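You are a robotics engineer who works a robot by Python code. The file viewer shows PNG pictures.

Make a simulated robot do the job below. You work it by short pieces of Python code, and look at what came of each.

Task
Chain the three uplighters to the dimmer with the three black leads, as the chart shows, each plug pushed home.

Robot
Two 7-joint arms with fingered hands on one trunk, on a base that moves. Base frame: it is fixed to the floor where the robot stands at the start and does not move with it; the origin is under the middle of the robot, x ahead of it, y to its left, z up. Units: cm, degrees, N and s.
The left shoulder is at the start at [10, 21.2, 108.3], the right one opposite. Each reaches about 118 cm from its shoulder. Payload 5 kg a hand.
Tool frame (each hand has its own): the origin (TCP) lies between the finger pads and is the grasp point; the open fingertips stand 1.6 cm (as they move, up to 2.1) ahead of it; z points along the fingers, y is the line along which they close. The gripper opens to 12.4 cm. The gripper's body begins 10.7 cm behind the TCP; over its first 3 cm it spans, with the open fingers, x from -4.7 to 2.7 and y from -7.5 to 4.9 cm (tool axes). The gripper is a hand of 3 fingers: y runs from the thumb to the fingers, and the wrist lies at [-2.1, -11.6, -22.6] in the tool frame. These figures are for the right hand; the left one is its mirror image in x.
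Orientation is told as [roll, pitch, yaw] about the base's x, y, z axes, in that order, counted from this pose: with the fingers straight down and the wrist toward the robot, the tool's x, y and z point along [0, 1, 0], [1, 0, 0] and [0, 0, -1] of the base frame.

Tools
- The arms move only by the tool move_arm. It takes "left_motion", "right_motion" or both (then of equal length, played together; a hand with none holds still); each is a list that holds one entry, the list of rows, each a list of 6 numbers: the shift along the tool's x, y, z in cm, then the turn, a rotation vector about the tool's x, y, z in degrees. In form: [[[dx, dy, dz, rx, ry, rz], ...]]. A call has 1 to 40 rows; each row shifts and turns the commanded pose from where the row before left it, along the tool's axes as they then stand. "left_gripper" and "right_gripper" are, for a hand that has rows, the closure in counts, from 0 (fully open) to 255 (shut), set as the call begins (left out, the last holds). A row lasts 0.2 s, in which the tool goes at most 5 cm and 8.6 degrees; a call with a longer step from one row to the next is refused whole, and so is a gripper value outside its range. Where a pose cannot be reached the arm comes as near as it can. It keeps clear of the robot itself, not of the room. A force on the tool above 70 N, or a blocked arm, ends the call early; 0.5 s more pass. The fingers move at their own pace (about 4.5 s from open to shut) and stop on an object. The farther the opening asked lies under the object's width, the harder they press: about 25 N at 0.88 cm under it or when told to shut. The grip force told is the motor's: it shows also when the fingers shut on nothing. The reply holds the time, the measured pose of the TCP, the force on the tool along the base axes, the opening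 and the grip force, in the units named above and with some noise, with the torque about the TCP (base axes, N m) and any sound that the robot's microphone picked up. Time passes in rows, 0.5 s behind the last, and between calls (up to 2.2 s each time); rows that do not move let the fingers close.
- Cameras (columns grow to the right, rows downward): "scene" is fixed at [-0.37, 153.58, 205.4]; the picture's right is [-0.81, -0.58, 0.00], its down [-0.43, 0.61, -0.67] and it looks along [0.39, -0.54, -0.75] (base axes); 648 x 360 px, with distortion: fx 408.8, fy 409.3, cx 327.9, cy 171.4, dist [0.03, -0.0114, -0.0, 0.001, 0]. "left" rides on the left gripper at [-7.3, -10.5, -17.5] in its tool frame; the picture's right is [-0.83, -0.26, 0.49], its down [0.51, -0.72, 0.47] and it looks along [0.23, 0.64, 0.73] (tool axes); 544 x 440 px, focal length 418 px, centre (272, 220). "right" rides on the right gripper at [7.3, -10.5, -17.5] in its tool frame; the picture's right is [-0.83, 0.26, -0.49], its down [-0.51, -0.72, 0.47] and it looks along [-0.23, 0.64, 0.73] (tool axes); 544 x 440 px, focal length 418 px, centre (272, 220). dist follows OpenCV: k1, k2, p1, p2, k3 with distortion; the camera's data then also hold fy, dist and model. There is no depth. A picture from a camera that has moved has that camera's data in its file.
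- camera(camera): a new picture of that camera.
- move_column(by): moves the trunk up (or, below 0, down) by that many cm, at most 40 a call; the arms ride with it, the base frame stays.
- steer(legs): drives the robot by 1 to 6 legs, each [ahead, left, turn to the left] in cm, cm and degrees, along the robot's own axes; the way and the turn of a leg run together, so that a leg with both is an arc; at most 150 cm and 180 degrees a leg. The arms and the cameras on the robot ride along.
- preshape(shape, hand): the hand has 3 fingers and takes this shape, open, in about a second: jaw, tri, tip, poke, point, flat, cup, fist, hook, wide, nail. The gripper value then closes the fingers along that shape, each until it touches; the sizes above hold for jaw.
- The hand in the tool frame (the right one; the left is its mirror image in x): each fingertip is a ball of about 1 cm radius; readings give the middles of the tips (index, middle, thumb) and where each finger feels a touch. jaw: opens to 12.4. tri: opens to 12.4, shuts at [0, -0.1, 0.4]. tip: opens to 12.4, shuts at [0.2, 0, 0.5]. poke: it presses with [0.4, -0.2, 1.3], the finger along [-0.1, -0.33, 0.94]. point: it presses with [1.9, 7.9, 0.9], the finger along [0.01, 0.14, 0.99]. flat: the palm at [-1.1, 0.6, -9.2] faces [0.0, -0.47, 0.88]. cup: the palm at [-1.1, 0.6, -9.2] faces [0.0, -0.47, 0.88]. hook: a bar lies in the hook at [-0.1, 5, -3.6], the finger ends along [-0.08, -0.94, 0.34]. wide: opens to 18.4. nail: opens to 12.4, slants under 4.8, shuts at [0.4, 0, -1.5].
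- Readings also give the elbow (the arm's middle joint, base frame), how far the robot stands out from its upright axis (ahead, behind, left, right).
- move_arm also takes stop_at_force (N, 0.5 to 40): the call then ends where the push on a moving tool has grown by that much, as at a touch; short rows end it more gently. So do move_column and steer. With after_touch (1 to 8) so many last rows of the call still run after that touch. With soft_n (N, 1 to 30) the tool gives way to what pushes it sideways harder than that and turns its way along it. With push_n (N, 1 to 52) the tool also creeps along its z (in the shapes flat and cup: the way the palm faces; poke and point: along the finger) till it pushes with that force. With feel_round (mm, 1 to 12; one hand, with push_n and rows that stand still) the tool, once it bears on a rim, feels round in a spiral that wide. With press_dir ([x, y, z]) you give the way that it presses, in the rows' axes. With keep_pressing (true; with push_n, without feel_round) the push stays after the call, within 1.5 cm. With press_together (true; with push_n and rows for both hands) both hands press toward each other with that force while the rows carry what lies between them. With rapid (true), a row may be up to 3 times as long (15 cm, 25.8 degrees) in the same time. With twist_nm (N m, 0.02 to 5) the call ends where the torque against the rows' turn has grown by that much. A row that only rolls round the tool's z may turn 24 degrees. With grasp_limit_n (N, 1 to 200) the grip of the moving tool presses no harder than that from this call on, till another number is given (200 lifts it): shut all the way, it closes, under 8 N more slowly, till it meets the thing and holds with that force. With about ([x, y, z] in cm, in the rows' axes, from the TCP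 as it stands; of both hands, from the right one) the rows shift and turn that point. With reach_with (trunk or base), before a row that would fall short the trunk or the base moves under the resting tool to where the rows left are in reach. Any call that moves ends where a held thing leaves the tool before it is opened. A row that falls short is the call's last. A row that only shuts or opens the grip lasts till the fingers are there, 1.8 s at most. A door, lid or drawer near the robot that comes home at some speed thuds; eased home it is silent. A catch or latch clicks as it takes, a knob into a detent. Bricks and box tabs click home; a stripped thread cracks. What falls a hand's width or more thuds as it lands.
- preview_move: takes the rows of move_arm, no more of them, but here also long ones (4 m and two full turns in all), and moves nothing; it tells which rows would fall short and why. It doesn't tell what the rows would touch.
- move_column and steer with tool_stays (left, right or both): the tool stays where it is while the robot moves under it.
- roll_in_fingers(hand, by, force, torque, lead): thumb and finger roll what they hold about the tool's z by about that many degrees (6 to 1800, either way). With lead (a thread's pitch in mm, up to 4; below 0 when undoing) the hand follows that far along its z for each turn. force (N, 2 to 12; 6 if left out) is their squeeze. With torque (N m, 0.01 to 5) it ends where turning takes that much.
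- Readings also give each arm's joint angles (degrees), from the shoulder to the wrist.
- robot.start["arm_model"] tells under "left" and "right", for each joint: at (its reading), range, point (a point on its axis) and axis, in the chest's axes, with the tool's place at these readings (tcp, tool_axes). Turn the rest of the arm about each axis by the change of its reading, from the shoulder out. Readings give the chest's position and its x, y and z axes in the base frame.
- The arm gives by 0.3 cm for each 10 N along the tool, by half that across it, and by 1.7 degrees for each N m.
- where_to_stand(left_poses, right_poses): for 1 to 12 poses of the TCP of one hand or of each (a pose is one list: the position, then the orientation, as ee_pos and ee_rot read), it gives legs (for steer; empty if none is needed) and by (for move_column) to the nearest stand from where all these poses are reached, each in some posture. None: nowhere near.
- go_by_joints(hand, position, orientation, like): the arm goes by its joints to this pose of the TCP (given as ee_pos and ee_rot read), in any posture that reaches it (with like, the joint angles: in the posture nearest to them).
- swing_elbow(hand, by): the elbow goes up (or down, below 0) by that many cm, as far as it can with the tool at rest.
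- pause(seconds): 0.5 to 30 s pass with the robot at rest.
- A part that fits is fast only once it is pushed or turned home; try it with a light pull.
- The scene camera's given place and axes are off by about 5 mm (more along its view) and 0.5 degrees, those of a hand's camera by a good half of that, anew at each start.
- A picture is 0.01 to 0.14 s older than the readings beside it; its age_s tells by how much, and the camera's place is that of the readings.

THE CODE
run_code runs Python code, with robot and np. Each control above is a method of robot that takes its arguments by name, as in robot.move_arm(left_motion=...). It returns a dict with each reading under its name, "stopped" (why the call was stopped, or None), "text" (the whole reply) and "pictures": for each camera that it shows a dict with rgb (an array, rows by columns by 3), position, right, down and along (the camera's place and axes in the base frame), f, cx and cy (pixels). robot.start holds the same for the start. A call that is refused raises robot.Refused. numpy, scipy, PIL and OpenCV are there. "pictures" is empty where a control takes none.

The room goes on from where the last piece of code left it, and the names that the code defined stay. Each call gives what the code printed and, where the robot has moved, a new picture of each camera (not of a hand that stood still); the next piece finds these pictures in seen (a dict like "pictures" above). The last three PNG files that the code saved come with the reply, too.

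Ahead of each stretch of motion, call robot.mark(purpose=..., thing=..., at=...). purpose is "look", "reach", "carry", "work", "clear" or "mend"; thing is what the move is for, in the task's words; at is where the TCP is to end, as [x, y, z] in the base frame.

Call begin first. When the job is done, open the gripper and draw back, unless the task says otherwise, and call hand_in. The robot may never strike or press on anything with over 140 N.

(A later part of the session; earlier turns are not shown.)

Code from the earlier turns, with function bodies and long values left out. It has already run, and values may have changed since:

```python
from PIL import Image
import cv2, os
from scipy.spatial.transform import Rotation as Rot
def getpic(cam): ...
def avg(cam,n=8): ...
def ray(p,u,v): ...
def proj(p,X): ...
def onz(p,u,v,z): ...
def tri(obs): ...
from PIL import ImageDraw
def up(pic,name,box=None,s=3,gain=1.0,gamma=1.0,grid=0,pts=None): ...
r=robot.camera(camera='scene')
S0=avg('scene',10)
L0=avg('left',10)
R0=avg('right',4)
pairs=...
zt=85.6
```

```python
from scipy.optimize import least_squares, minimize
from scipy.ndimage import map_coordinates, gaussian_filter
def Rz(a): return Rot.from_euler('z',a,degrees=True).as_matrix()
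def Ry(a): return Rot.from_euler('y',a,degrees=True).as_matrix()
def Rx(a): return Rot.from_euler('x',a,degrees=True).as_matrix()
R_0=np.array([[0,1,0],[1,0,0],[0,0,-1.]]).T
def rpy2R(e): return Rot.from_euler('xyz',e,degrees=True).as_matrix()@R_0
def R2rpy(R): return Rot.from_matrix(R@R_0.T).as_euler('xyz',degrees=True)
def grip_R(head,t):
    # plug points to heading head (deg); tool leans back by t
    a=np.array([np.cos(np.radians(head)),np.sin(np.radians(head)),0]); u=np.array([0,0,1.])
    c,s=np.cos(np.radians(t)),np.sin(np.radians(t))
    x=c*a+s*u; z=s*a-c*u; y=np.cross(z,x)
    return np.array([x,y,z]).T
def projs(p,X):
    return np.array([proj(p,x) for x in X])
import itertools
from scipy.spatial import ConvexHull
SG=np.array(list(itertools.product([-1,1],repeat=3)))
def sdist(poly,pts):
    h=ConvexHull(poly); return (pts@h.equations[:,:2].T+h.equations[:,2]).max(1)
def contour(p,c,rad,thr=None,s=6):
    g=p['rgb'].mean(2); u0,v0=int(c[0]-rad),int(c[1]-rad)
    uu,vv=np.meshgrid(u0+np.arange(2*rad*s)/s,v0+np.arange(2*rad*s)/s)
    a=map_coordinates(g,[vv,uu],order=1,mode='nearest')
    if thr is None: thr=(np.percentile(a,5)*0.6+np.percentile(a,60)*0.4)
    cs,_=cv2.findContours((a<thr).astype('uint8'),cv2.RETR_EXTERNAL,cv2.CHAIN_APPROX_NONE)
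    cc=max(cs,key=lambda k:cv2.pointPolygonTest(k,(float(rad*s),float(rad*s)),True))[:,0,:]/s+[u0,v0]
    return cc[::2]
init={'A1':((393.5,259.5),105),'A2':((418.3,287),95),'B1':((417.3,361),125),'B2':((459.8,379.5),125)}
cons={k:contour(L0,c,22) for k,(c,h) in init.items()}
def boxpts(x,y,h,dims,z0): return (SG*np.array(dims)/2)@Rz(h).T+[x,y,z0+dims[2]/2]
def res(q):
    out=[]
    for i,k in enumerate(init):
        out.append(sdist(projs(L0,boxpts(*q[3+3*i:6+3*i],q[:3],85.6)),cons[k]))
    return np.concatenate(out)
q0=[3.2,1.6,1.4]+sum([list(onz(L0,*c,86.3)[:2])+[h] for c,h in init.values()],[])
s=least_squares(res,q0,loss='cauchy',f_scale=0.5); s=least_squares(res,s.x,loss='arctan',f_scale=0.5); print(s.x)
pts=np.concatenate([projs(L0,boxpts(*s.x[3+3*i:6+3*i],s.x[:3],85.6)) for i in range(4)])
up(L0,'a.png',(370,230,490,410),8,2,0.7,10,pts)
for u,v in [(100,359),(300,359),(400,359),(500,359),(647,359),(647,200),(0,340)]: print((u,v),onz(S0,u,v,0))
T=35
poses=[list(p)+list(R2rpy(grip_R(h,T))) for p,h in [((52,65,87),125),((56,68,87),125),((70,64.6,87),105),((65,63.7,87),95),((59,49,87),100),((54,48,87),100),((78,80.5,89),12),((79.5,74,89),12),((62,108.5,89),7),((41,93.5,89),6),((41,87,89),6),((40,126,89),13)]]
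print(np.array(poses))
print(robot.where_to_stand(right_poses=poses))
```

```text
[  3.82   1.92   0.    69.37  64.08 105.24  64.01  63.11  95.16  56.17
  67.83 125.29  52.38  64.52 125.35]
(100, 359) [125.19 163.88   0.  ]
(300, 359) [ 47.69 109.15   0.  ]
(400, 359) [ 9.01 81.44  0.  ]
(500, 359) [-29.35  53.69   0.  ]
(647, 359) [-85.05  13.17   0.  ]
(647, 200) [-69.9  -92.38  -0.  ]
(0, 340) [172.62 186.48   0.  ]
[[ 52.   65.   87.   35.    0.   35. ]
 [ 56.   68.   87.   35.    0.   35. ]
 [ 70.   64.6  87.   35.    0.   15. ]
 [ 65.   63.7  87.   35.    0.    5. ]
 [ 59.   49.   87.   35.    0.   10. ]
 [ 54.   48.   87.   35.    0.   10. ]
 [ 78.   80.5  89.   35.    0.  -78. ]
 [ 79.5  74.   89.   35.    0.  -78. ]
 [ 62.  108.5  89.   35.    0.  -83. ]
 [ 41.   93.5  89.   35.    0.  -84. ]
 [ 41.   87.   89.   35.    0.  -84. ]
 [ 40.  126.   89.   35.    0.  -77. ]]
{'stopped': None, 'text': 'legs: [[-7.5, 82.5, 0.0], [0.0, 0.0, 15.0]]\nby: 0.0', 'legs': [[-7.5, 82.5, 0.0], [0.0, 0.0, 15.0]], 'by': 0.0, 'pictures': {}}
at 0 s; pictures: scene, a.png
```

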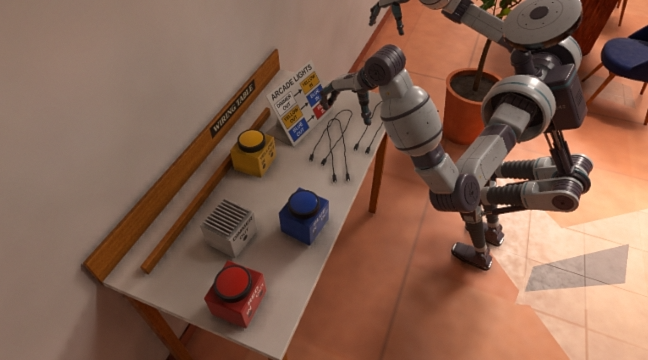

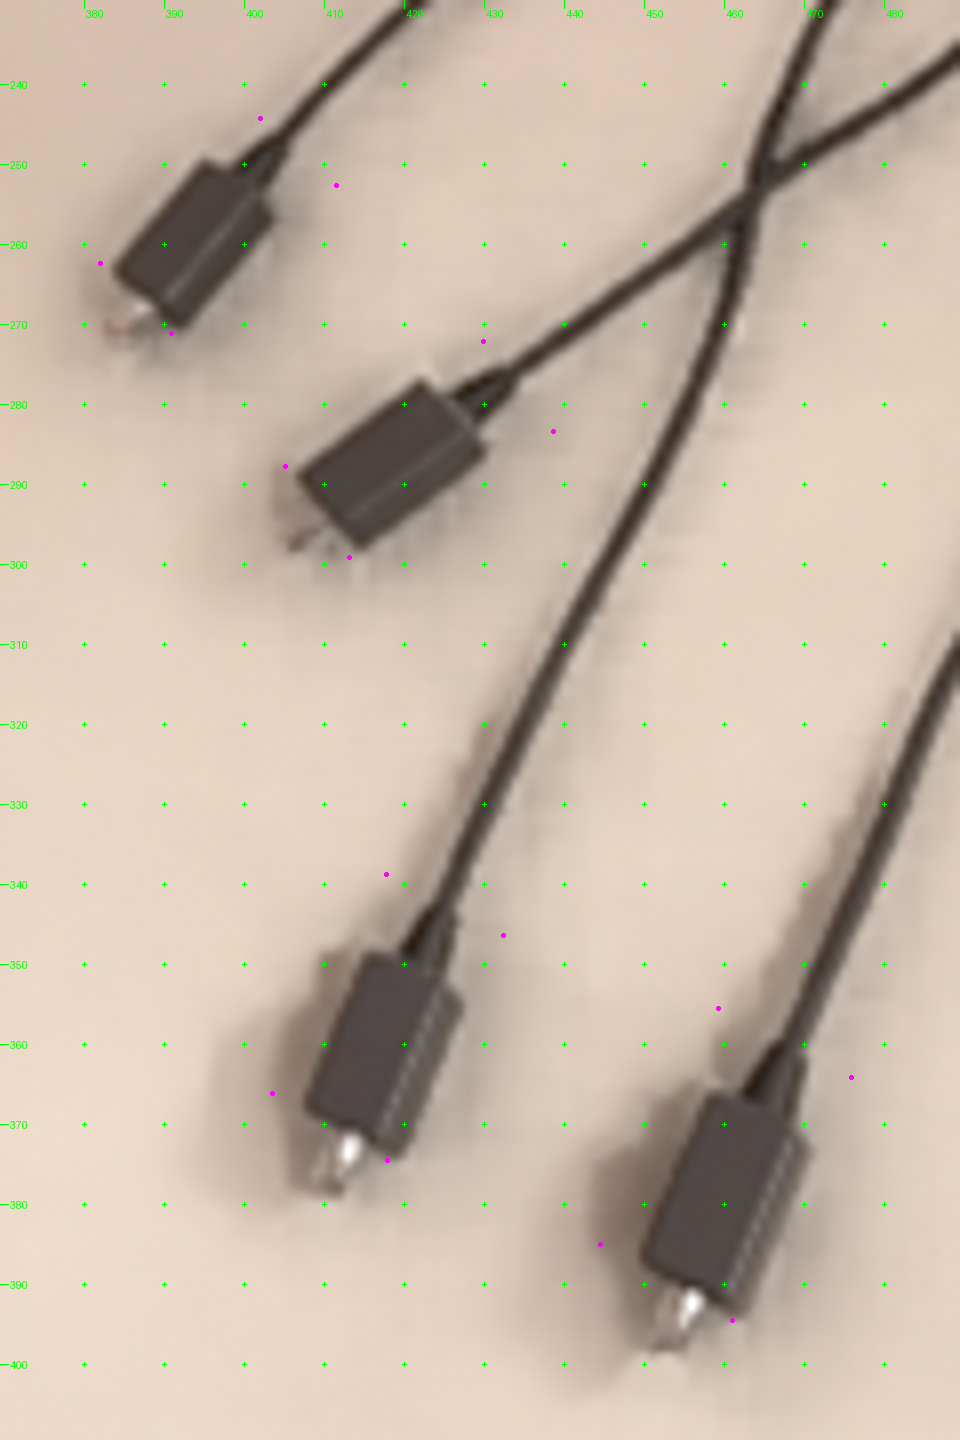

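```python
# plug frame: x forward, y left, z up. corners signs
man={'A1':{(1,-1,1):(383.3,263.1),(-1,-1,1):(395,249),(1,1,-1):(392,270.8),(-1,1,-1):(404,256.8)},
'A2':{(1,-1,1):(406.3,289),(-1,-1,1):(422,276.7),(1,1,-1):(414.3,298.2),(-1,1,-1):(430.5,285.8)},
'B1':{(1,-1,1):(407.2,368.1),(-1,-1,1):(415.2,348.2),(1,1,-1):(419.5,374.6),(-1,1,-1):(427.6,354.6),(1,1,1):(417.6,371.6)},
'B2':{(1,-1,1):(449.3,387),(-1,-1,1):(458.3,365.5),(1,1,-1):(462.3,394.2),(-1,1,-1):(471,372.8),(1,1,1):(460,391)}}
def res(q):
    out=[]
    for i,k in enumerate(man):
        x,y,h=q[3+3*i:6+3*i]
        for sg,uv in man[k].items():
            out+=list(proj(L0,Rz(h)@(np.array(sg)*q[:3]/2)+[x,y,85.6+q[2]/2])-uv)
    return out
s=least_squares(res,q0); print(s.x,np.abs(s.fun).max())
print(onz(L0,452.5,398,86.2),onz(L0,410.3,378,86.2))
AM=robot.start['arm_model']
def fk(hand,q):
    m=AM[hand]; R=np.eye(3); t=np.zeros(3); pts=[]
    for i in range(7):
        p=np.array(m['point'][i]); a=np.array(m['axis'][i]); a=a/np.linalg.norm(a)
        pts.append(R@p+t)
        Ri=Rot.from_rotvec(a*np.radians(q[i]-m['at'][i])).as_matrix()
        t=R@(p-Ri@p)+t; R=R@Ri
    return R@np.array(m['tcp'])+t, R@np.array(m['tool_axes']).T, np.array(pts)
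def ik(hand,p,R,cp,cR,q0,w=0.003):
    pc=cR.T@(np.array(p)-cp); Rc=cR.T@R; rg=np.array(AM[hand]['range'])
    q0=np.clip(q0,rg[:,0]+1,rg[:,1]-1)
    def f(q):
        a,b,_=fk(hand,q)
        return np.r_[a-pc,30*Rot.from_matrix(b@Rc.T).as_rotvec(),w*(q-q0)]
    s=least_squares(f,q0,bounds=(rg[:,0],rg[:,1]),max_nfev=40)
    a,b,pts=fk(hand,s.x)
    return s.x,np.linalg.norm(s.fun[:6]),pts@cR.T+cp
cR0=np.array(robot.start['chest axes']).T; cp0=np.array(robot.start['chest position'])
a,b,pts=fk('right',AM['right']['at']); print(pts@cR0.T+cp0,(pts-a)@b)
print(robot.preview_move(right_motion=[[[10,0,0,0,0,0],[0,0,0,0,35,0]]]))
```

```text
[  2.56   1.18   1.23  68.95  64.58 113.82  63.73  63.59 101.64  55.51
  68.07 131.29  51.78  64.77 128.62] 0.9512180167707811
[50.4 66.5 86.2] [54.13 69.75 86.2 ]
[[  9.98 -12.91 108.29]
 [  9.98 -21.28 108.29]
 [ 23.63 -25.69 108.77]
 [ 56.32 -33.15 111.99]
 [ 60.22 -21.86 120.35]
 [ 61.05   3.14 136.96]
 [ 64.35   3.14 132.57]] [[-18.2  -62.64   6.13]
 [-26.57 -62.63   6.13]
 [-30.98 -48.98   5.64]
 [-38.43 -16.3    2.42]
 [-27.14 -12.4   -5.94]
 [ -2.14 -11.57 -22.55]
 [ -2.14  -8.27 -18.16]]
{'stopped': None, 'text': 'every row is in reach\nright fingertips at the last pose, as now bent (base frame): [[79.7, 16.4, 114.6], [79.8, 14.4, 113.1], [65.4, 15.5, 114.3]]', 'every row is in reach': '', 'right fingertips at the last pose, as now bent (base frame)': [[79.7, 16.4, 114.6], [79.8, 14.4, 113.1], [65.4, 15.5, 114.3]], 'pictures': {}}
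at 0 s; pictures: scene
```

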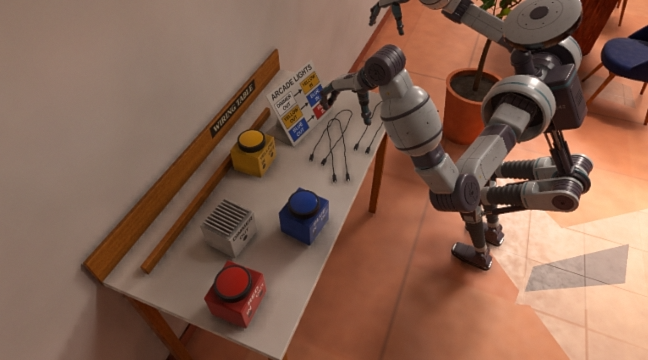

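```python
R0=avg('right',12)
st=robot.start
def tipsW(st,h='right'):
    R=rpy2R(st[h+'_ee_rot']); return np.array(st[h+'_fingertips'])@R.T+st[h+'_ee_pos']
up(R0,'a.png',(250,120,400,270),7,2.5,0.7,10,projs(R0,tipsW(st)))
up(S0,'b.png',(305,0,430,135),9,2,0.7,10,np.r_[projs(S0,tipsW(st)),projs(S0,tipsW(st,'left'))])
up(L0,'c.png',(150,130,290,270),7,2.5,0.7,10,projs(L0,tipsW(st,'left')))
```

```text
at 0 s; pictures: a.png, b.png, c.png
```

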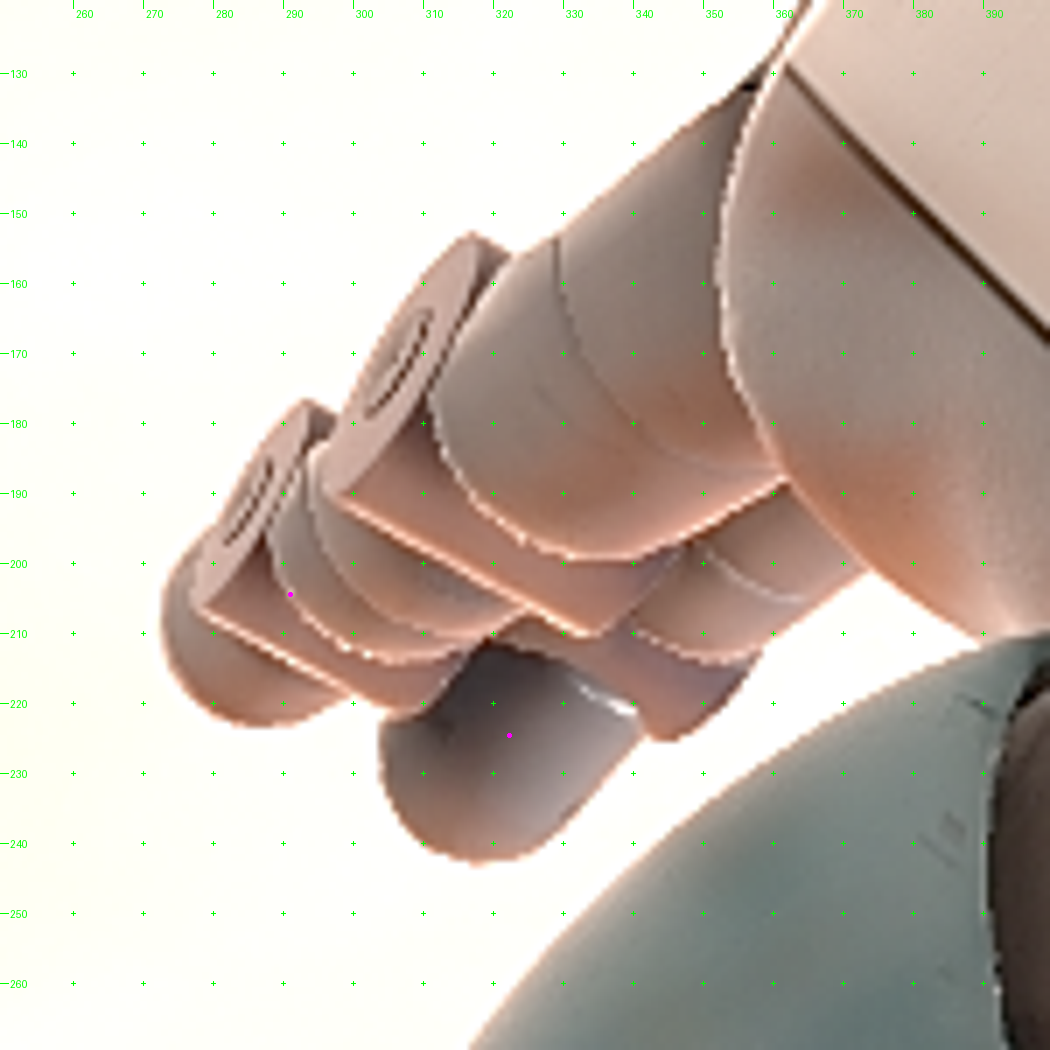

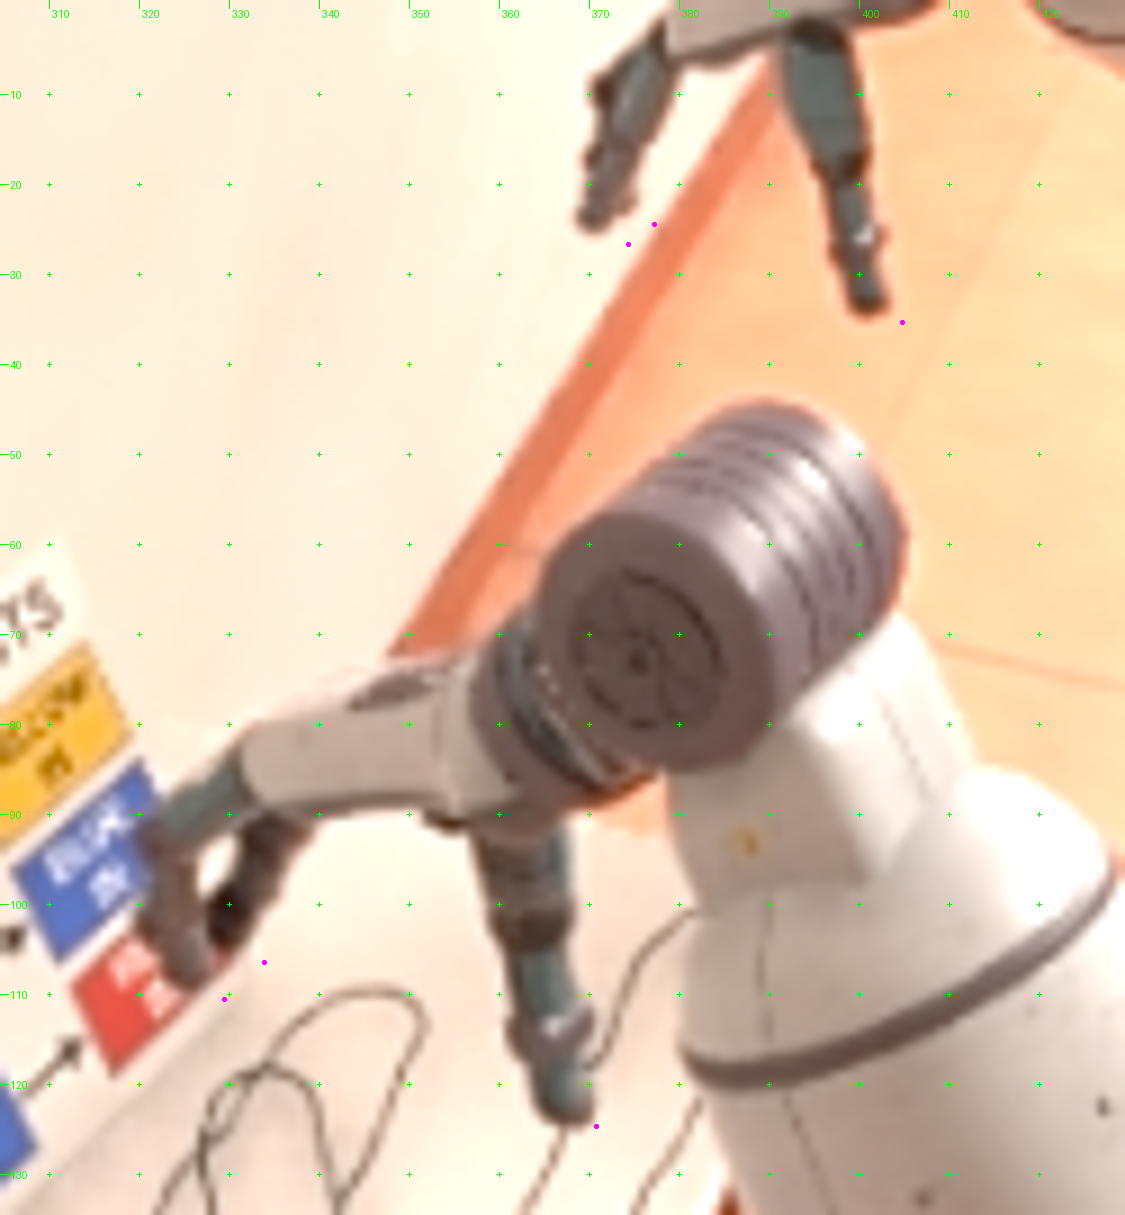

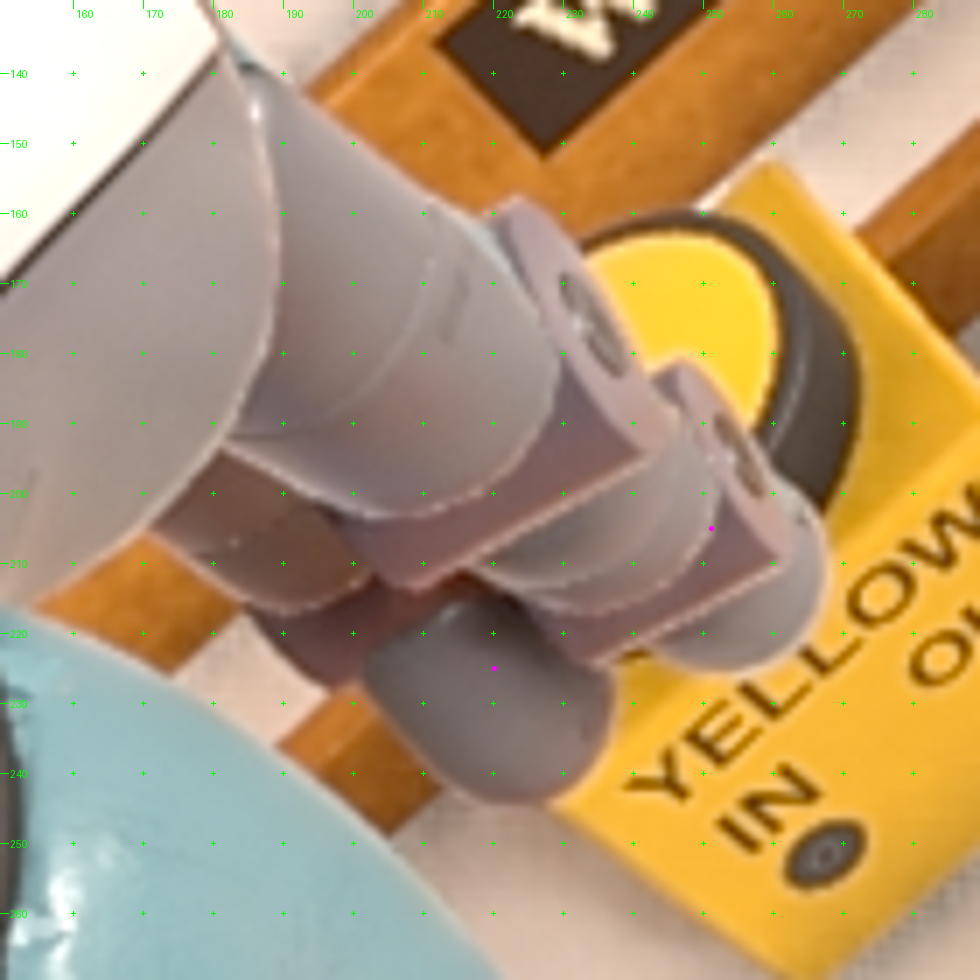

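```python
from scipy.spatial.transform import Slerp
def simpath(base,hd,cz,pitch,seq,T=40,show=True):
    cR=Rz(hd)@Ry(pitch); cp=np.array([base[0],base[1],cz])+Rz(hd)@[3,0,0]
    q=np.array(AM['right']['at'],float); a,b,_=fk('right',q)
    p=Rz(hd)@[72.67,5.42,0]+[base[0],base[1],114.4+cz-109.5]; R=Rz(hd)@R_0
    q,e,pts=ik('right',p,R,cp,cR,q)
    for name,p2,h in seq:
        R2=grip_R(h,T); sl=Slerp([0,1],Rot.from_matrix([R,R2])); em=0
        for s in np.linspace(0,1,6)[1:]:
            q,e,pts=ik('right',p+(np.array(p2)-p)*s,sl(s).as_matrix(),cp,cR,q); em=max(em,e)
        p=np.array(p2,float);R=R2
        print(name,q.round(0),'err %.1f'%em,'elbow',pts[3].round(0),'wrist',pts[5].round(0))
seq=[('B2',(52,65,87),128),('bout',(44,87,89),6),('B1',(56,68,87),130),('rin',(43,126,89),13),('A1',(70,64.6,87),112),('yout',(79.5,74,89),12),('A2',(64,63.7,87),100),('bin',(44,93.5,89),6),('C1',(58,49,87),100),('yin',(78,80.5,89),12),('C2',(53,48,87),100),('dout',(62,108.5,89),7)]
for base,hd in [((-12,98),-10),((-18,98),0),((-18,90),10)]:
    print(base,hd); simpath(base,hd,129,14,seq)
print([getpic('right')['position'] for i in range(3)])
```

```text
(-12, 98) -10
B2 [ 56.  45. -43.  80. 107. -74. -21.] err 0.0 elbow [  9.  40. 104.] wrist [ 53.  45. 103.]
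bout [  16.   -2.  -39.  125.  -50. -100.  104.] err 0.0 elbow [-6. 79. 81.] wrist [ 27.  97. 105.]
B1 [ 52.  29. -24.  73.  89. -88. -20.] err 0.0 elbow [14. 49. 97.] wrist [ 58.  48. 103.]
rin [  33.  -23.  -71.   89.  -46. -115.  131.] err 0.6 elbow [ 8. 95. 89.] wrist [ 24. 133. 105.]
A1 [ 65.  26. -33.  51.  90. -73. -19.] err 0.0 elbow [ 21.  51. 104.] wrist [ 65.  45. 103.]
yout [ 51.   1. -24.  78. -24. -77. 104.] err 0.0 elbow [20. 72. 92.] wrist [ 61.  82. 105.]
A2 [ 49.  31. -20.  75.  78. -69.  -0.] err 0.0 elbow [12. 49. 96.] wrist [ 55.  46. 103.]
bin [  8. -16. -37. 121. -63. -90. 100.] err 0.0 elbow [-10.  92.  83.] wrist [ 27. 103. 105.]
C1 [ 46.  33.  -3.  70.  78. -82. -12.] err 0.0 elbow [ 9. 47. 96.] wrist [ 49.  31. 103.]
yin [ 45. -15. -12.  79. -41. -73.  95.] err 0.0 elbow [18. 84. 91.] wrist [ 60.  88. 105.]
C2 [ 39.  32.   5.  77.  76. -86. -12.] err 0.0 elbow [ 5. 47. 94.] wrist [ 44.  30. 103.]
dout [ 36. -23. -42.  84. -53. -97. 118.] err 0.0 elbow [11. 94. 89.] wrist [ 45. 118. 105.]
(-18, 98) 0
B2 [ 53.  52. -39.  75. 111. -72. -23.] err 0.0 elbow [  9.  41. 106.] wrist [ 53.  45. 103.]
bout [  22.    6.  -33.  123.  -43. -106.  111.] err 0.0 elbow [-3. 74. 82.] wrist [ 27.  97. 105.]
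B1 [ 52.  38. -22.  68.  94. -85. -23.] err 0.0 elbow [ 13.  49. 100.] wrist [ 57.  48. 103.]
rin [  34.  -23.  -55.   86.  -53. -110.  127.] err 0.0 elbow [ 3. 98. 89.] wrist [ 25. 134. 105.]
A1 [ 65.  29. -19.  43.  83. -77. -23.] err 0.0 elbow [ 22.  55. 105.] wrist [ 65.  45. 103.]
yout [ 52.   3. -11.  73. -28. -73. 101.] err 0.0 elbow [19. 75. 93.] wrist [ 61.  82. 105.]
A2 [ 47.  32.  -6.  70.  74. -73.  -3.] err 0.0 elbow [12. 52. 96.] wrist [ 55.  46. 103.]
bin [ 12. -21. -23. 118. -63. -86.  97.] err 0.0 elbow [-11.  95.  84.] wrist [ 27. 103. 105.]
C1 [ 44.  35.  10.  65.  74. -84. -15.] err 0.0 elbow [ 9. 49. 97.] wrist [ 49.  31. 103.]
yin [ 50. -11.   1.  75. -43. -70.  94.] err 0.0 elbow [17. 86. 93.] wrist [ 60.  88. 105.]
C2 [ 37.  34.  17.  73.  73. -88. -14.] err 0.0 elbow [ 5. 49. 94.] wrist [ 44.  30. 103.]
dout [ 39. -23. -25.  81. -57. -91. 115.] err 0.0 elbow [ 8. 97. 91.] wrist [ 45. 118. 105.]
(-18, 90) 10
B2 [ 44.  64. -39.  87. 118. -58. -19.] err 0.0 elbow [ 11.  31. 110.] wrist [ 53.  45. 103.]
bout [  24.    7.  -34.  122.  -45. -114.  117.] err 0.0 elbow [ 2. 68. 82.] wrist [ 27.  97. 105.]
B1 [ 40.  45. -15.  80.  96. -77. -15.] err 0.0 elbow [14. 40. 99.] wrist [ 58.  48. 103.]
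rin [  41.  -23.  -51.   78.  -48. -114.  134.] err 0.0 elbow [ 8. 95. 91.] wrist [ 25. 134. 105.]
A1 [ 52.  40. -17.  61.  88. -69. -11.] err 0.0 elbow [ 21.  45. 101.] wrist [ 65.  45. 103.]
yout [ 49.   8. -10.  79. -29. -80. 106.] err 0.0 elbow [21. 69. 92.] wrist [ 61.  82. 105.]
A2 [ 35.  40.  -3.  83.  76. -65.   7.] err 0.0 elbow [12. 42. 96.] wrist [ 55.  46. 103.]
bin [ 14. -19. -23. 117. -67. -93. 105.] err 0.0 elbow [-9. 87. 84.] wrist [ 27. 103. 105.]
C1 [ 27.  40.  17.  80.  79. -77.  -5.] err 0.0 elbow [ 7. 41. 94.] wrist [ 49.  31. 103.]
yin [ 48.  -7.   2.  79. -44. -75.  99.] err 0.0 elbow [18. 81. 91.] wrist [ 60.  88. 105.]
C2 [ 21.  37.  26.  87.  77. -82.  -5.] err 0.0 elbow [ 3. 42. 92.] wrist [ 44.  30. 103.]
dout [ 42. -23. -20.  78. -61. -94. 119.] err 0.0 elbow [10. 94. 92.] wrist [ 45. 118. 105.]
[array([ 62.08,  12.88, 132.05]), array([ 62.08,  12.88, 132.05]), array([ 62.08,  12.88, 132.05])]
at 0 s; pictures: none, as the robot has not moved
```

```python
robot.mark(purpose='reach',thing='black leads on the table',at=[52,95,134])
r=robot.move_column(by=20); print(r['text'])
```

```text
t: 3.0
left_ee_pos: [50.66, 69.76, 142.08]
left_ee_rot: [-0.1, 0.1, 0.1]
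left_ft_force: [-0.9, 0.0, 0.0]
left_wrist_torque: [-0.02, 0.0, 0.01]
left_gripper_width: 12.36
left_grasp_force: 0.2
left_shape: jaw
left_fingertips: [[-0.87, 7.06, 0.46], [1.56, 7.07, 0.5], [-0.01, -7.22, 0.24]]
left_joint angles: [43.1, 93.8, 24.7, 89.0, 93.6, -97.4, 0.7]
left_elbow: [7.81, 68.72, 133.73]
right_ee_pos: [72.82, 5.35, 134.21]
right_ee_rot: [0.0, -0.3, -0.1]
right_ft_force: [-0.1, 0.7, 0.4]
right_wrist_torque: [-0.02, 0.01, -0.06]
right_gripper_width: 12.37
right_grasp_force: 0.1
right_shape: jaw
right_fingertips: [[0.88, 7.18, 0.43], [-1.59, 7.18, 0.46], [-0.04, -7.28, 0.17]]
right_joint angles: [112.8, 15.2, -52.3, 96.6, 53.0, -114.9, 60.5]
right_elbow: [53.11, -31.23, 129.9]
trunk travel left (down, up): [-47.2, 9.2]
robot x, y, heading: [-0.02, 0.52, -0.1]
stands out: [82.3, 26.0, 79.4, 39.7]
chest position: [4.43, 0.01, 128.85]
chest axes: [[0.9177, -0.0002, -0.3974], [0.0001, 1.0, -0.0002], [0.3974, 0.0001, 0.9177]]
at 3 s; pictures: scene, right, left
```

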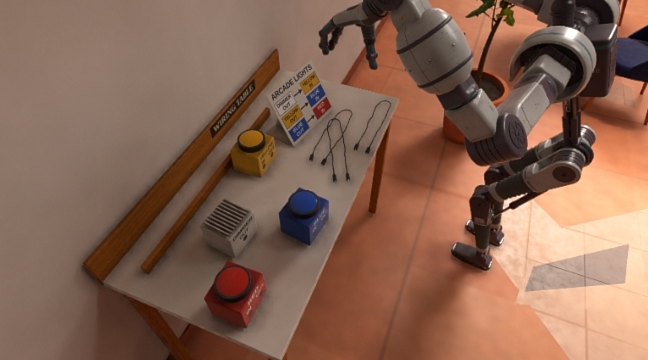

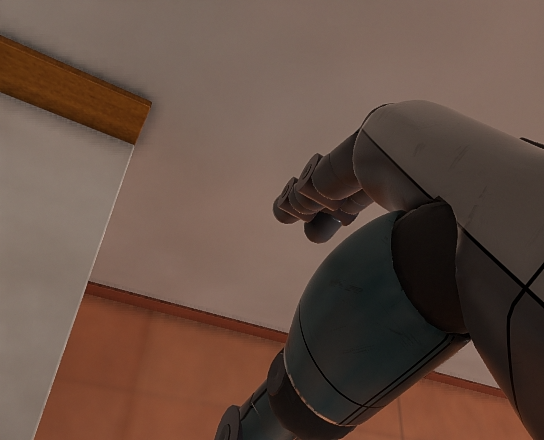

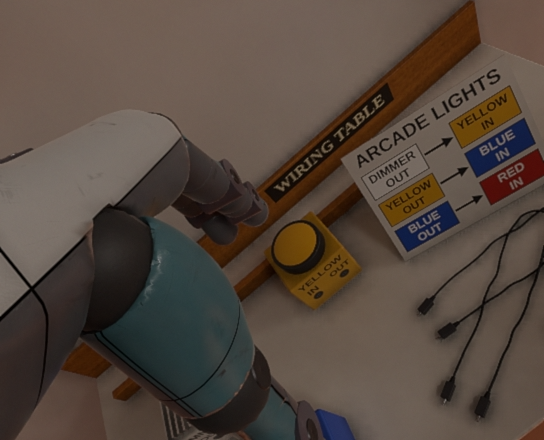

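```python
S1=avg('scene',10); L1=avg('left',8); st1=r
hd=-8; d=Rz(-hd/2)@[-15,99,0]
robot.mark(purpose='reach',thing='black leads on the table',at=[58,94,134])
r=robot.steer(legs=[[float(d[0]),float(d[1]),hd]]); print(r['text'])
up(S1,'a.png',(295,80,410,195),9,1.4,0.8,10)
```

```text
t: 12.1
left_ee_pos: [45.81, 159.14, 142.21]
left_ee_rot: [0.0, -0.1, -8.9]
left_ft_force: [0.7, 0.2, 0.4]
left_wrist_torque: [-0.02, 0.0, 0.0]
left_gripper_width: 12.36
left_grasp_force: 0.1
left_shape: jaw
left_fingertips: [[-0.87, 7.06, 0.46], [1.56, 7.07, 0.5], [-0.01, -7.22, 0.24]]
left_joint angles: [43.2, 93.8, 24.7, 89.0, 93.6, -97.5, 0.7]
left_elbow: [3.28, 164.73, 133.91]
right_ee_pos: [57.79, 91.97, 134.43]
right_ee_rot: [0.0, -0.2, -8.8]
right_ft_force: [-1.1, 0.1, 0.6]
right_wrist_torque: [-0.02, 0.01, -0.02]
right_gripper_width: 12.37
right_grasp_force: 0.1
right_shape: jaw
right_fingertips: [[0.88, 7.18, 0.43], [-1.59, 7.18, 0.46], [-0.04, -7.28, 0.17]]
right_joint angles: [112.9, 15.2, -52.3, 96.6, 53.1, -115.0, 60.5]
right_elbow: [32.61, 58.74, 129.94]
trunk travel left (down, up): [-47.2, 9.2]
robot x, y, heading: [-15.19, 98.24, -9.0]
stands out: [82.2, 26.0, 79.4, 39.7]
chest position: [-10.62, 97.26, 128.8]
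chest axes: [[0.907, -0.1416, -0.3966], [0.1543, 0.988, 0.0001], [0.3919, -0.0612, 0.918]]
at 12 s; pictures: scene, right, left, a.png
```

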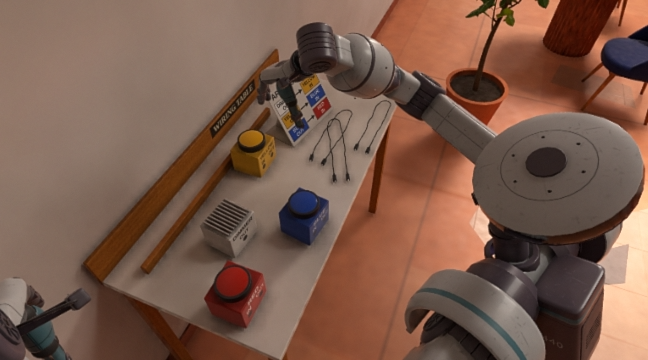

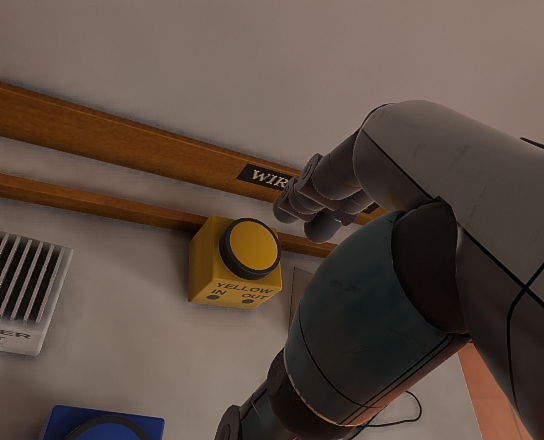

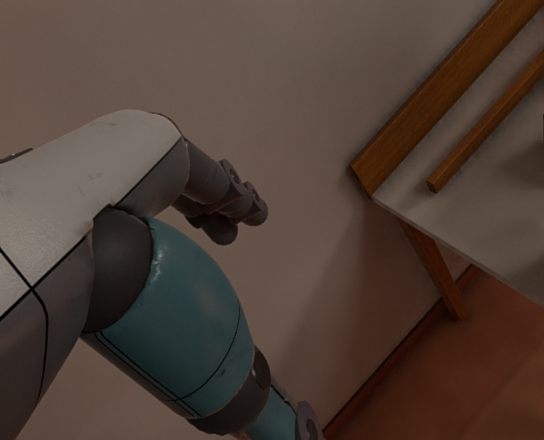

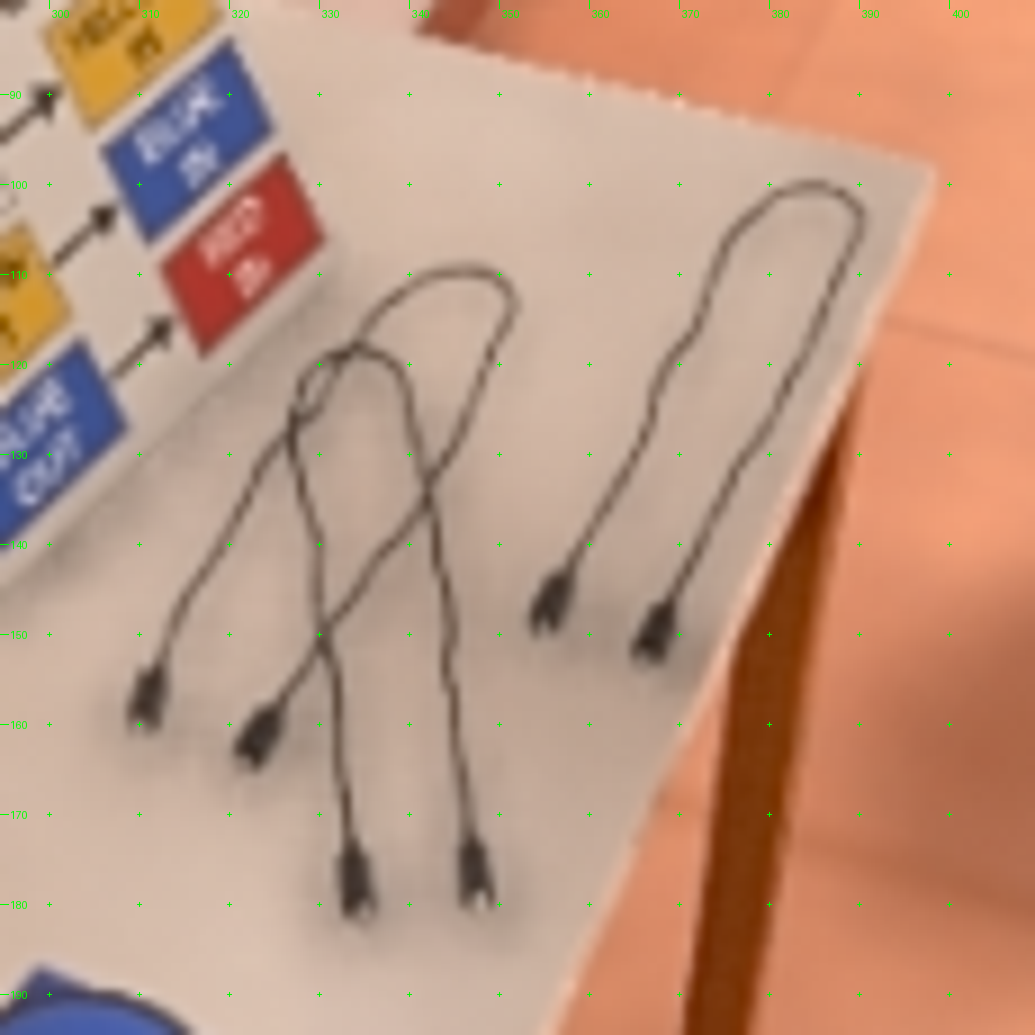

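```python
V={}; ST={}
V['r2']=avg('right',8); ST['r2']=r; S2=avg('scene',8); L2=avg('left',6)
robot.mark(purpose='reach',thing='first plug of the top black lead',at=[52,64.5,87])
r=robot.preshape(shape='tip',hand='right')
def show(r):
    for k in r:
        if k in('text','pictures') or k.startswith('left') or k in ('stands out','trunk travel left (down, up)','chest axes'): continue
        print(k,r[k])
show(r)
V['r3']=avg('right',8); ST['r3']=r; S3=avg('scene',8)
up(V['r3'],'a.png',None,2.5,1.8,0.8,20,projs(V['r3'],tipsW(r)))
up(S3,'b.png',(240,10,400,150),7,1.8,0.8,10,projs(S3,tipsW(r))-[3.7,3.2])
```

```text
stopped None
t 13.0
right_ee_pos [57.74, 92.01, 134.46]
right_ee_rot [0.0, -0.2, -8.8]
right_ft_force [-0.4, 0.5, -0.2]
right_wrist_torque [0.04, -0.01, -0.01]
right_gripper_width 11.63
right_grasp_force 0.0
right_shape tip
right_fingertips [[0.02, 7.12, 0.33], [-1.26, -0.33, -5.07], [-0.04, -7.28, 0.17]]
right_joint angles [112.9, 15.2, -52.3, 96.6, 53.1, -115.0, 60.5]
right_elbow [32.61, 58.74, 129.94]
robot x, y, heading [-15.19, 98.25, -9.0]
chest position [-10.66, 97.29, 128.8]
at 14 s; pictures: scene, right, a.png, b.png
```

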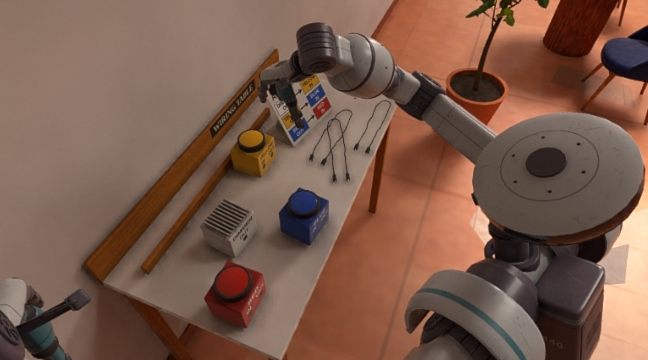

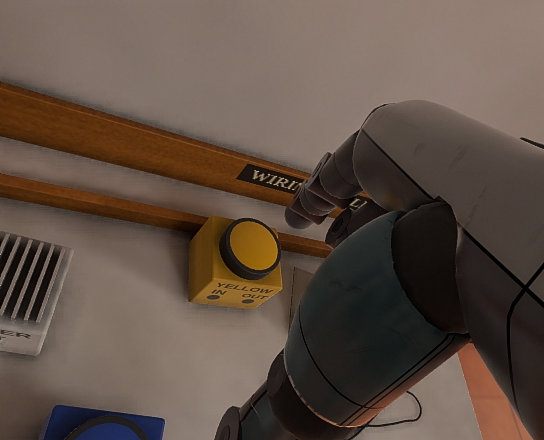

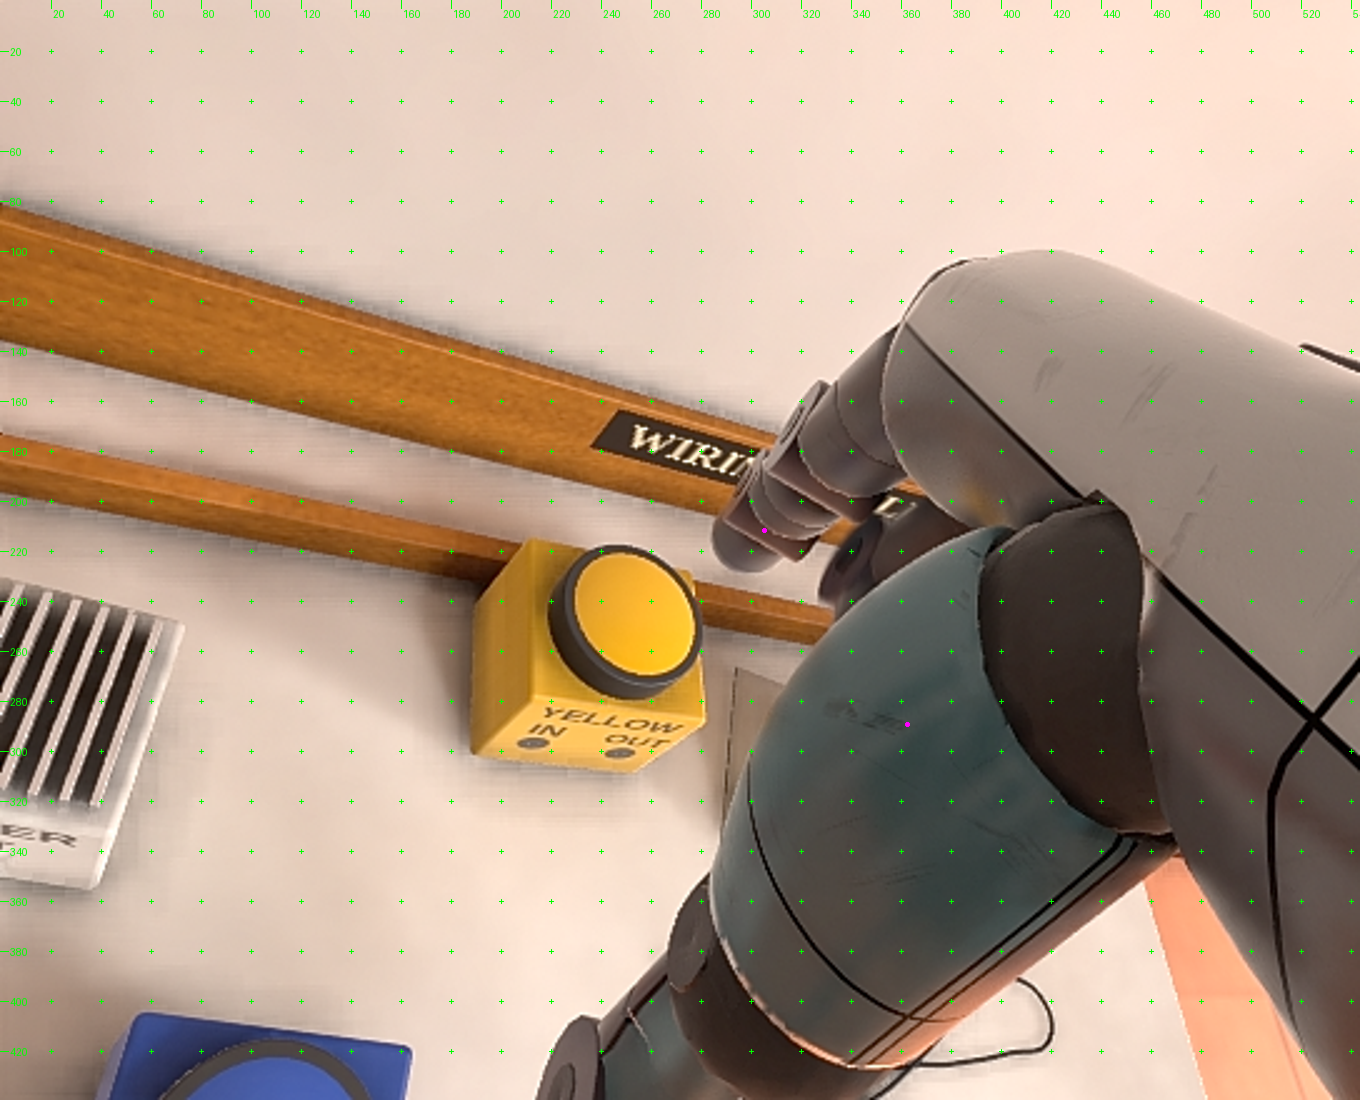

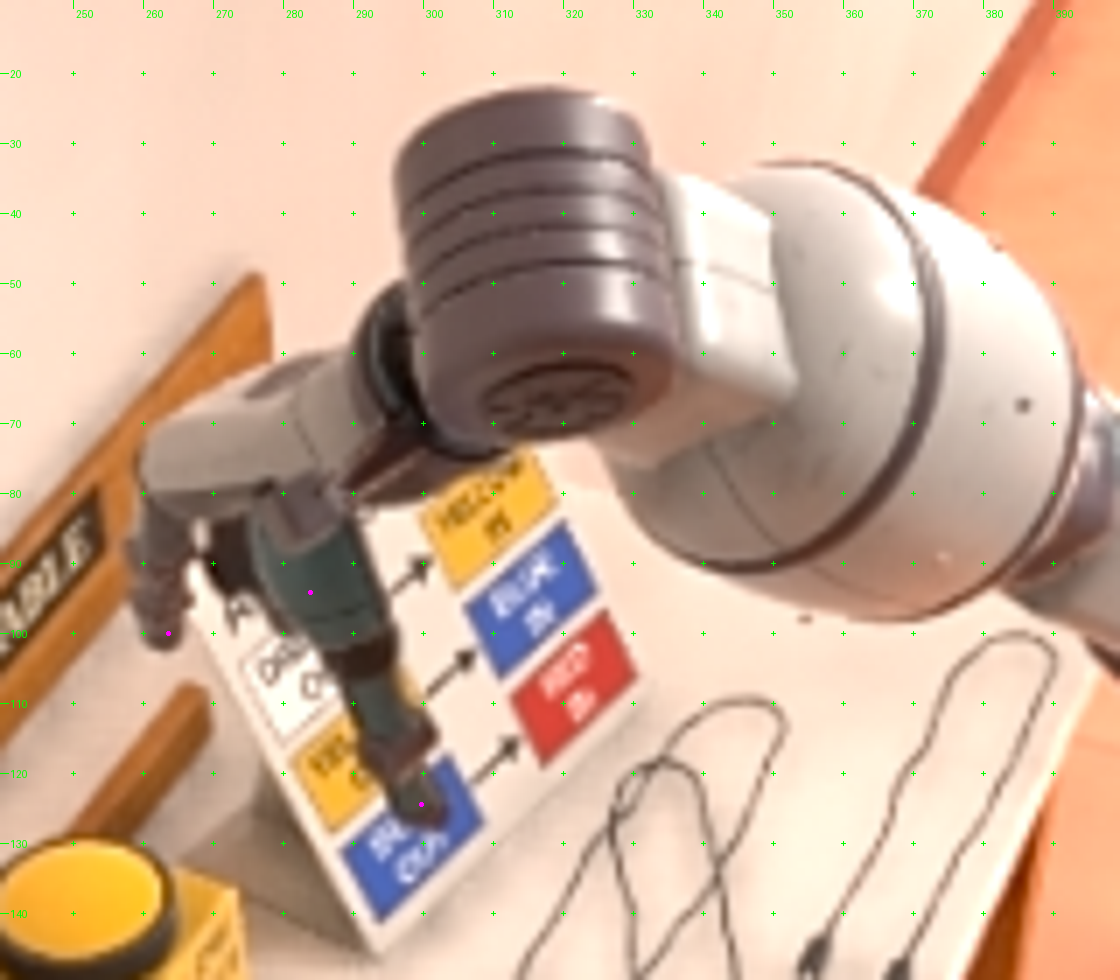

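```python
T=38
def meas(r): return np.array(r['right_ee_pos'],float), rpy2R(r['right_ee_rot'])
CMD={'p':(np.array(ST['r2']['right_ee_pos'])+np.array(ST['r3']['right_ee_pos']))/2,'R':meas(r)[1]}
from scipy.interpolate import PchipInterpolator, CubicSpline
def plan(wps,step=3.5,ang=6.5,ease=True,nmin=1):
    P=[CMD['p']]+[np.array(w[0],float) for w in wps]; Rs=[CMD['R']]+[w[1] for w in wps]
    c=[0]
    for i in range(1,len(P)):
        c.append(c[-1]+max(np.linalg.norm(P[i]-P[i-1])/step,np.degrees(Rot.from_matrix(Rs[i-1].T@Rs[i]).magnitude())/ang,1e-3))
    f=PchipInterpolator(c,np.array(P)); sl=Slerp(c,Rot.from_matrix(Rs))
    n=max(nmin,int(np.ceil(c[-1])))
    w=np.ones(n)
    if ease and n>=3: w=np.r_[.35,.7,np.ones(n-2),.7,.35]
    s=np.minimum(np.cumsum(w)/w.sum()*c[-1],c[-1])
    return [(f(x),sl(x).as_matrix()) for x in s]
def torows(path):
    p,R=CMD['p'],CMD['R']; rows=[]
    for p2,R2 in path:
        rows.append([float(x) for x in np.r_[R.T@(p2-p),Rot.from_matrix(R.T@R2).as_rotvec(degrees=True)]]); p,R=p2,R2
    return rows
def prev(wps,**k):
    rows=torows(plan(wps,**k)); print(len(rows),robot.preview_move(right_motion=[rows])['text'])
LOG=[]
def go(wps,step=3.5,ang=6.5,ease=True,nmin=1,hold=0,quiet=False,**kw):
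    global r
    path=plan(wps,step,ang,ease,nmin); rows=torows(path)+[[0]*6]*hold
    r=robot.move_arm(right_motion=[rows],**kw)
    if r['stopped']: CMD['p'],CMD['R']=meas(r)
    else: CMD['p'],CMD['R']=path[-1]
    LOG.append({k:v for k,v in r.items() if k!='pictures'})
    if not quiet: show(r)
    p,R=meas(r); print('meas-cmd',p-CMD['p'],Rot.from_matrix(R@CMD['R'].T).as_rotvec(degrees=True),'rows',len(rows))
    return r
def snap(name,n=8):
    V[name]=avg('right',n); ST[name]={k:v for k,v in r.items() if k!='pictures'}; ST[name]['cmd']=(CMD['p'].copy(),CMD['R'].copy()); return V[name]
print(tri([(L0,267.3,251.3),(V['r2'],212.8,296.8)]),tri([(L0,320.5,221.5),(V['r2'],253,308.5)]))
Rg=grip_R(128.6,T); pg=np.array([51.8,64.6,87.])
prev([(pg+[0,0,14],Rg),(pg,Rg)])
```

```text
(array([79.78, 81.11, 88.5 ]), [0.01, 0.01]) (array([82.08, 71.82, 85.09]), [0.05, 0.05])
19 every row is in reach
right fingertips at the last pose, as now bent (base frame): [[57.1, 69.2, 86.7], [54.1, 60.9, 90.6], [46.0, 60.2, 86.8]]
at 16 s; pictures: scene
```

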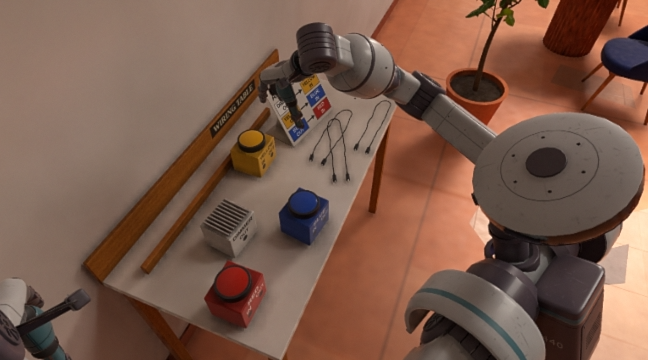

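```python
pg=np.array([51.9,64.6,86.5])
robot.mark(purpose='reach',thing='first plug of the top black lead',at=[51.9,64.6,86.5])
go([(pg+[0,0,13],Rg)],right_gripper=200)
snap('r4')
up(V['r4'],'a.png',None,2.5,1.8,0.8,20,projs(V['r4'],tipsW(r)))
```

```text
stopped None
t 19.0
right_ee_pos [51.82, 64.52, 99.56]
right_ee_rot [37.9, -0.1, 38.7]
right_ft_force [0.3, -0.1, -0.7]
right_wrist_torque [-0.03, 0.01, 0.05]
right_gripper_width 2.37
right_grasp_force 0.2
right_shape tip
right_fingertips [[0.18, 2.29, 0.53], [-1.36, -0.4, -5.71], [0.01, -2.35, 0.39]]
right_joint angles [71.5, 47.5, -38.9, 85.2, 106.6, -79.8, -11.2]
right_elbow [9.45, 38.51, 107.39]
right joints allow a turn about the tool's z of [190.0, -80.0]
robot x, y, heading [-15.19, 98.25, -9.0]
chest position [-10.64, 97.29, 128.8]
meas-cmd [-0.08 -0.08  0.06] [-0.02 -0.14  0.1 ] rows 15
at 19 s; pictures: scene, right, a.png
```

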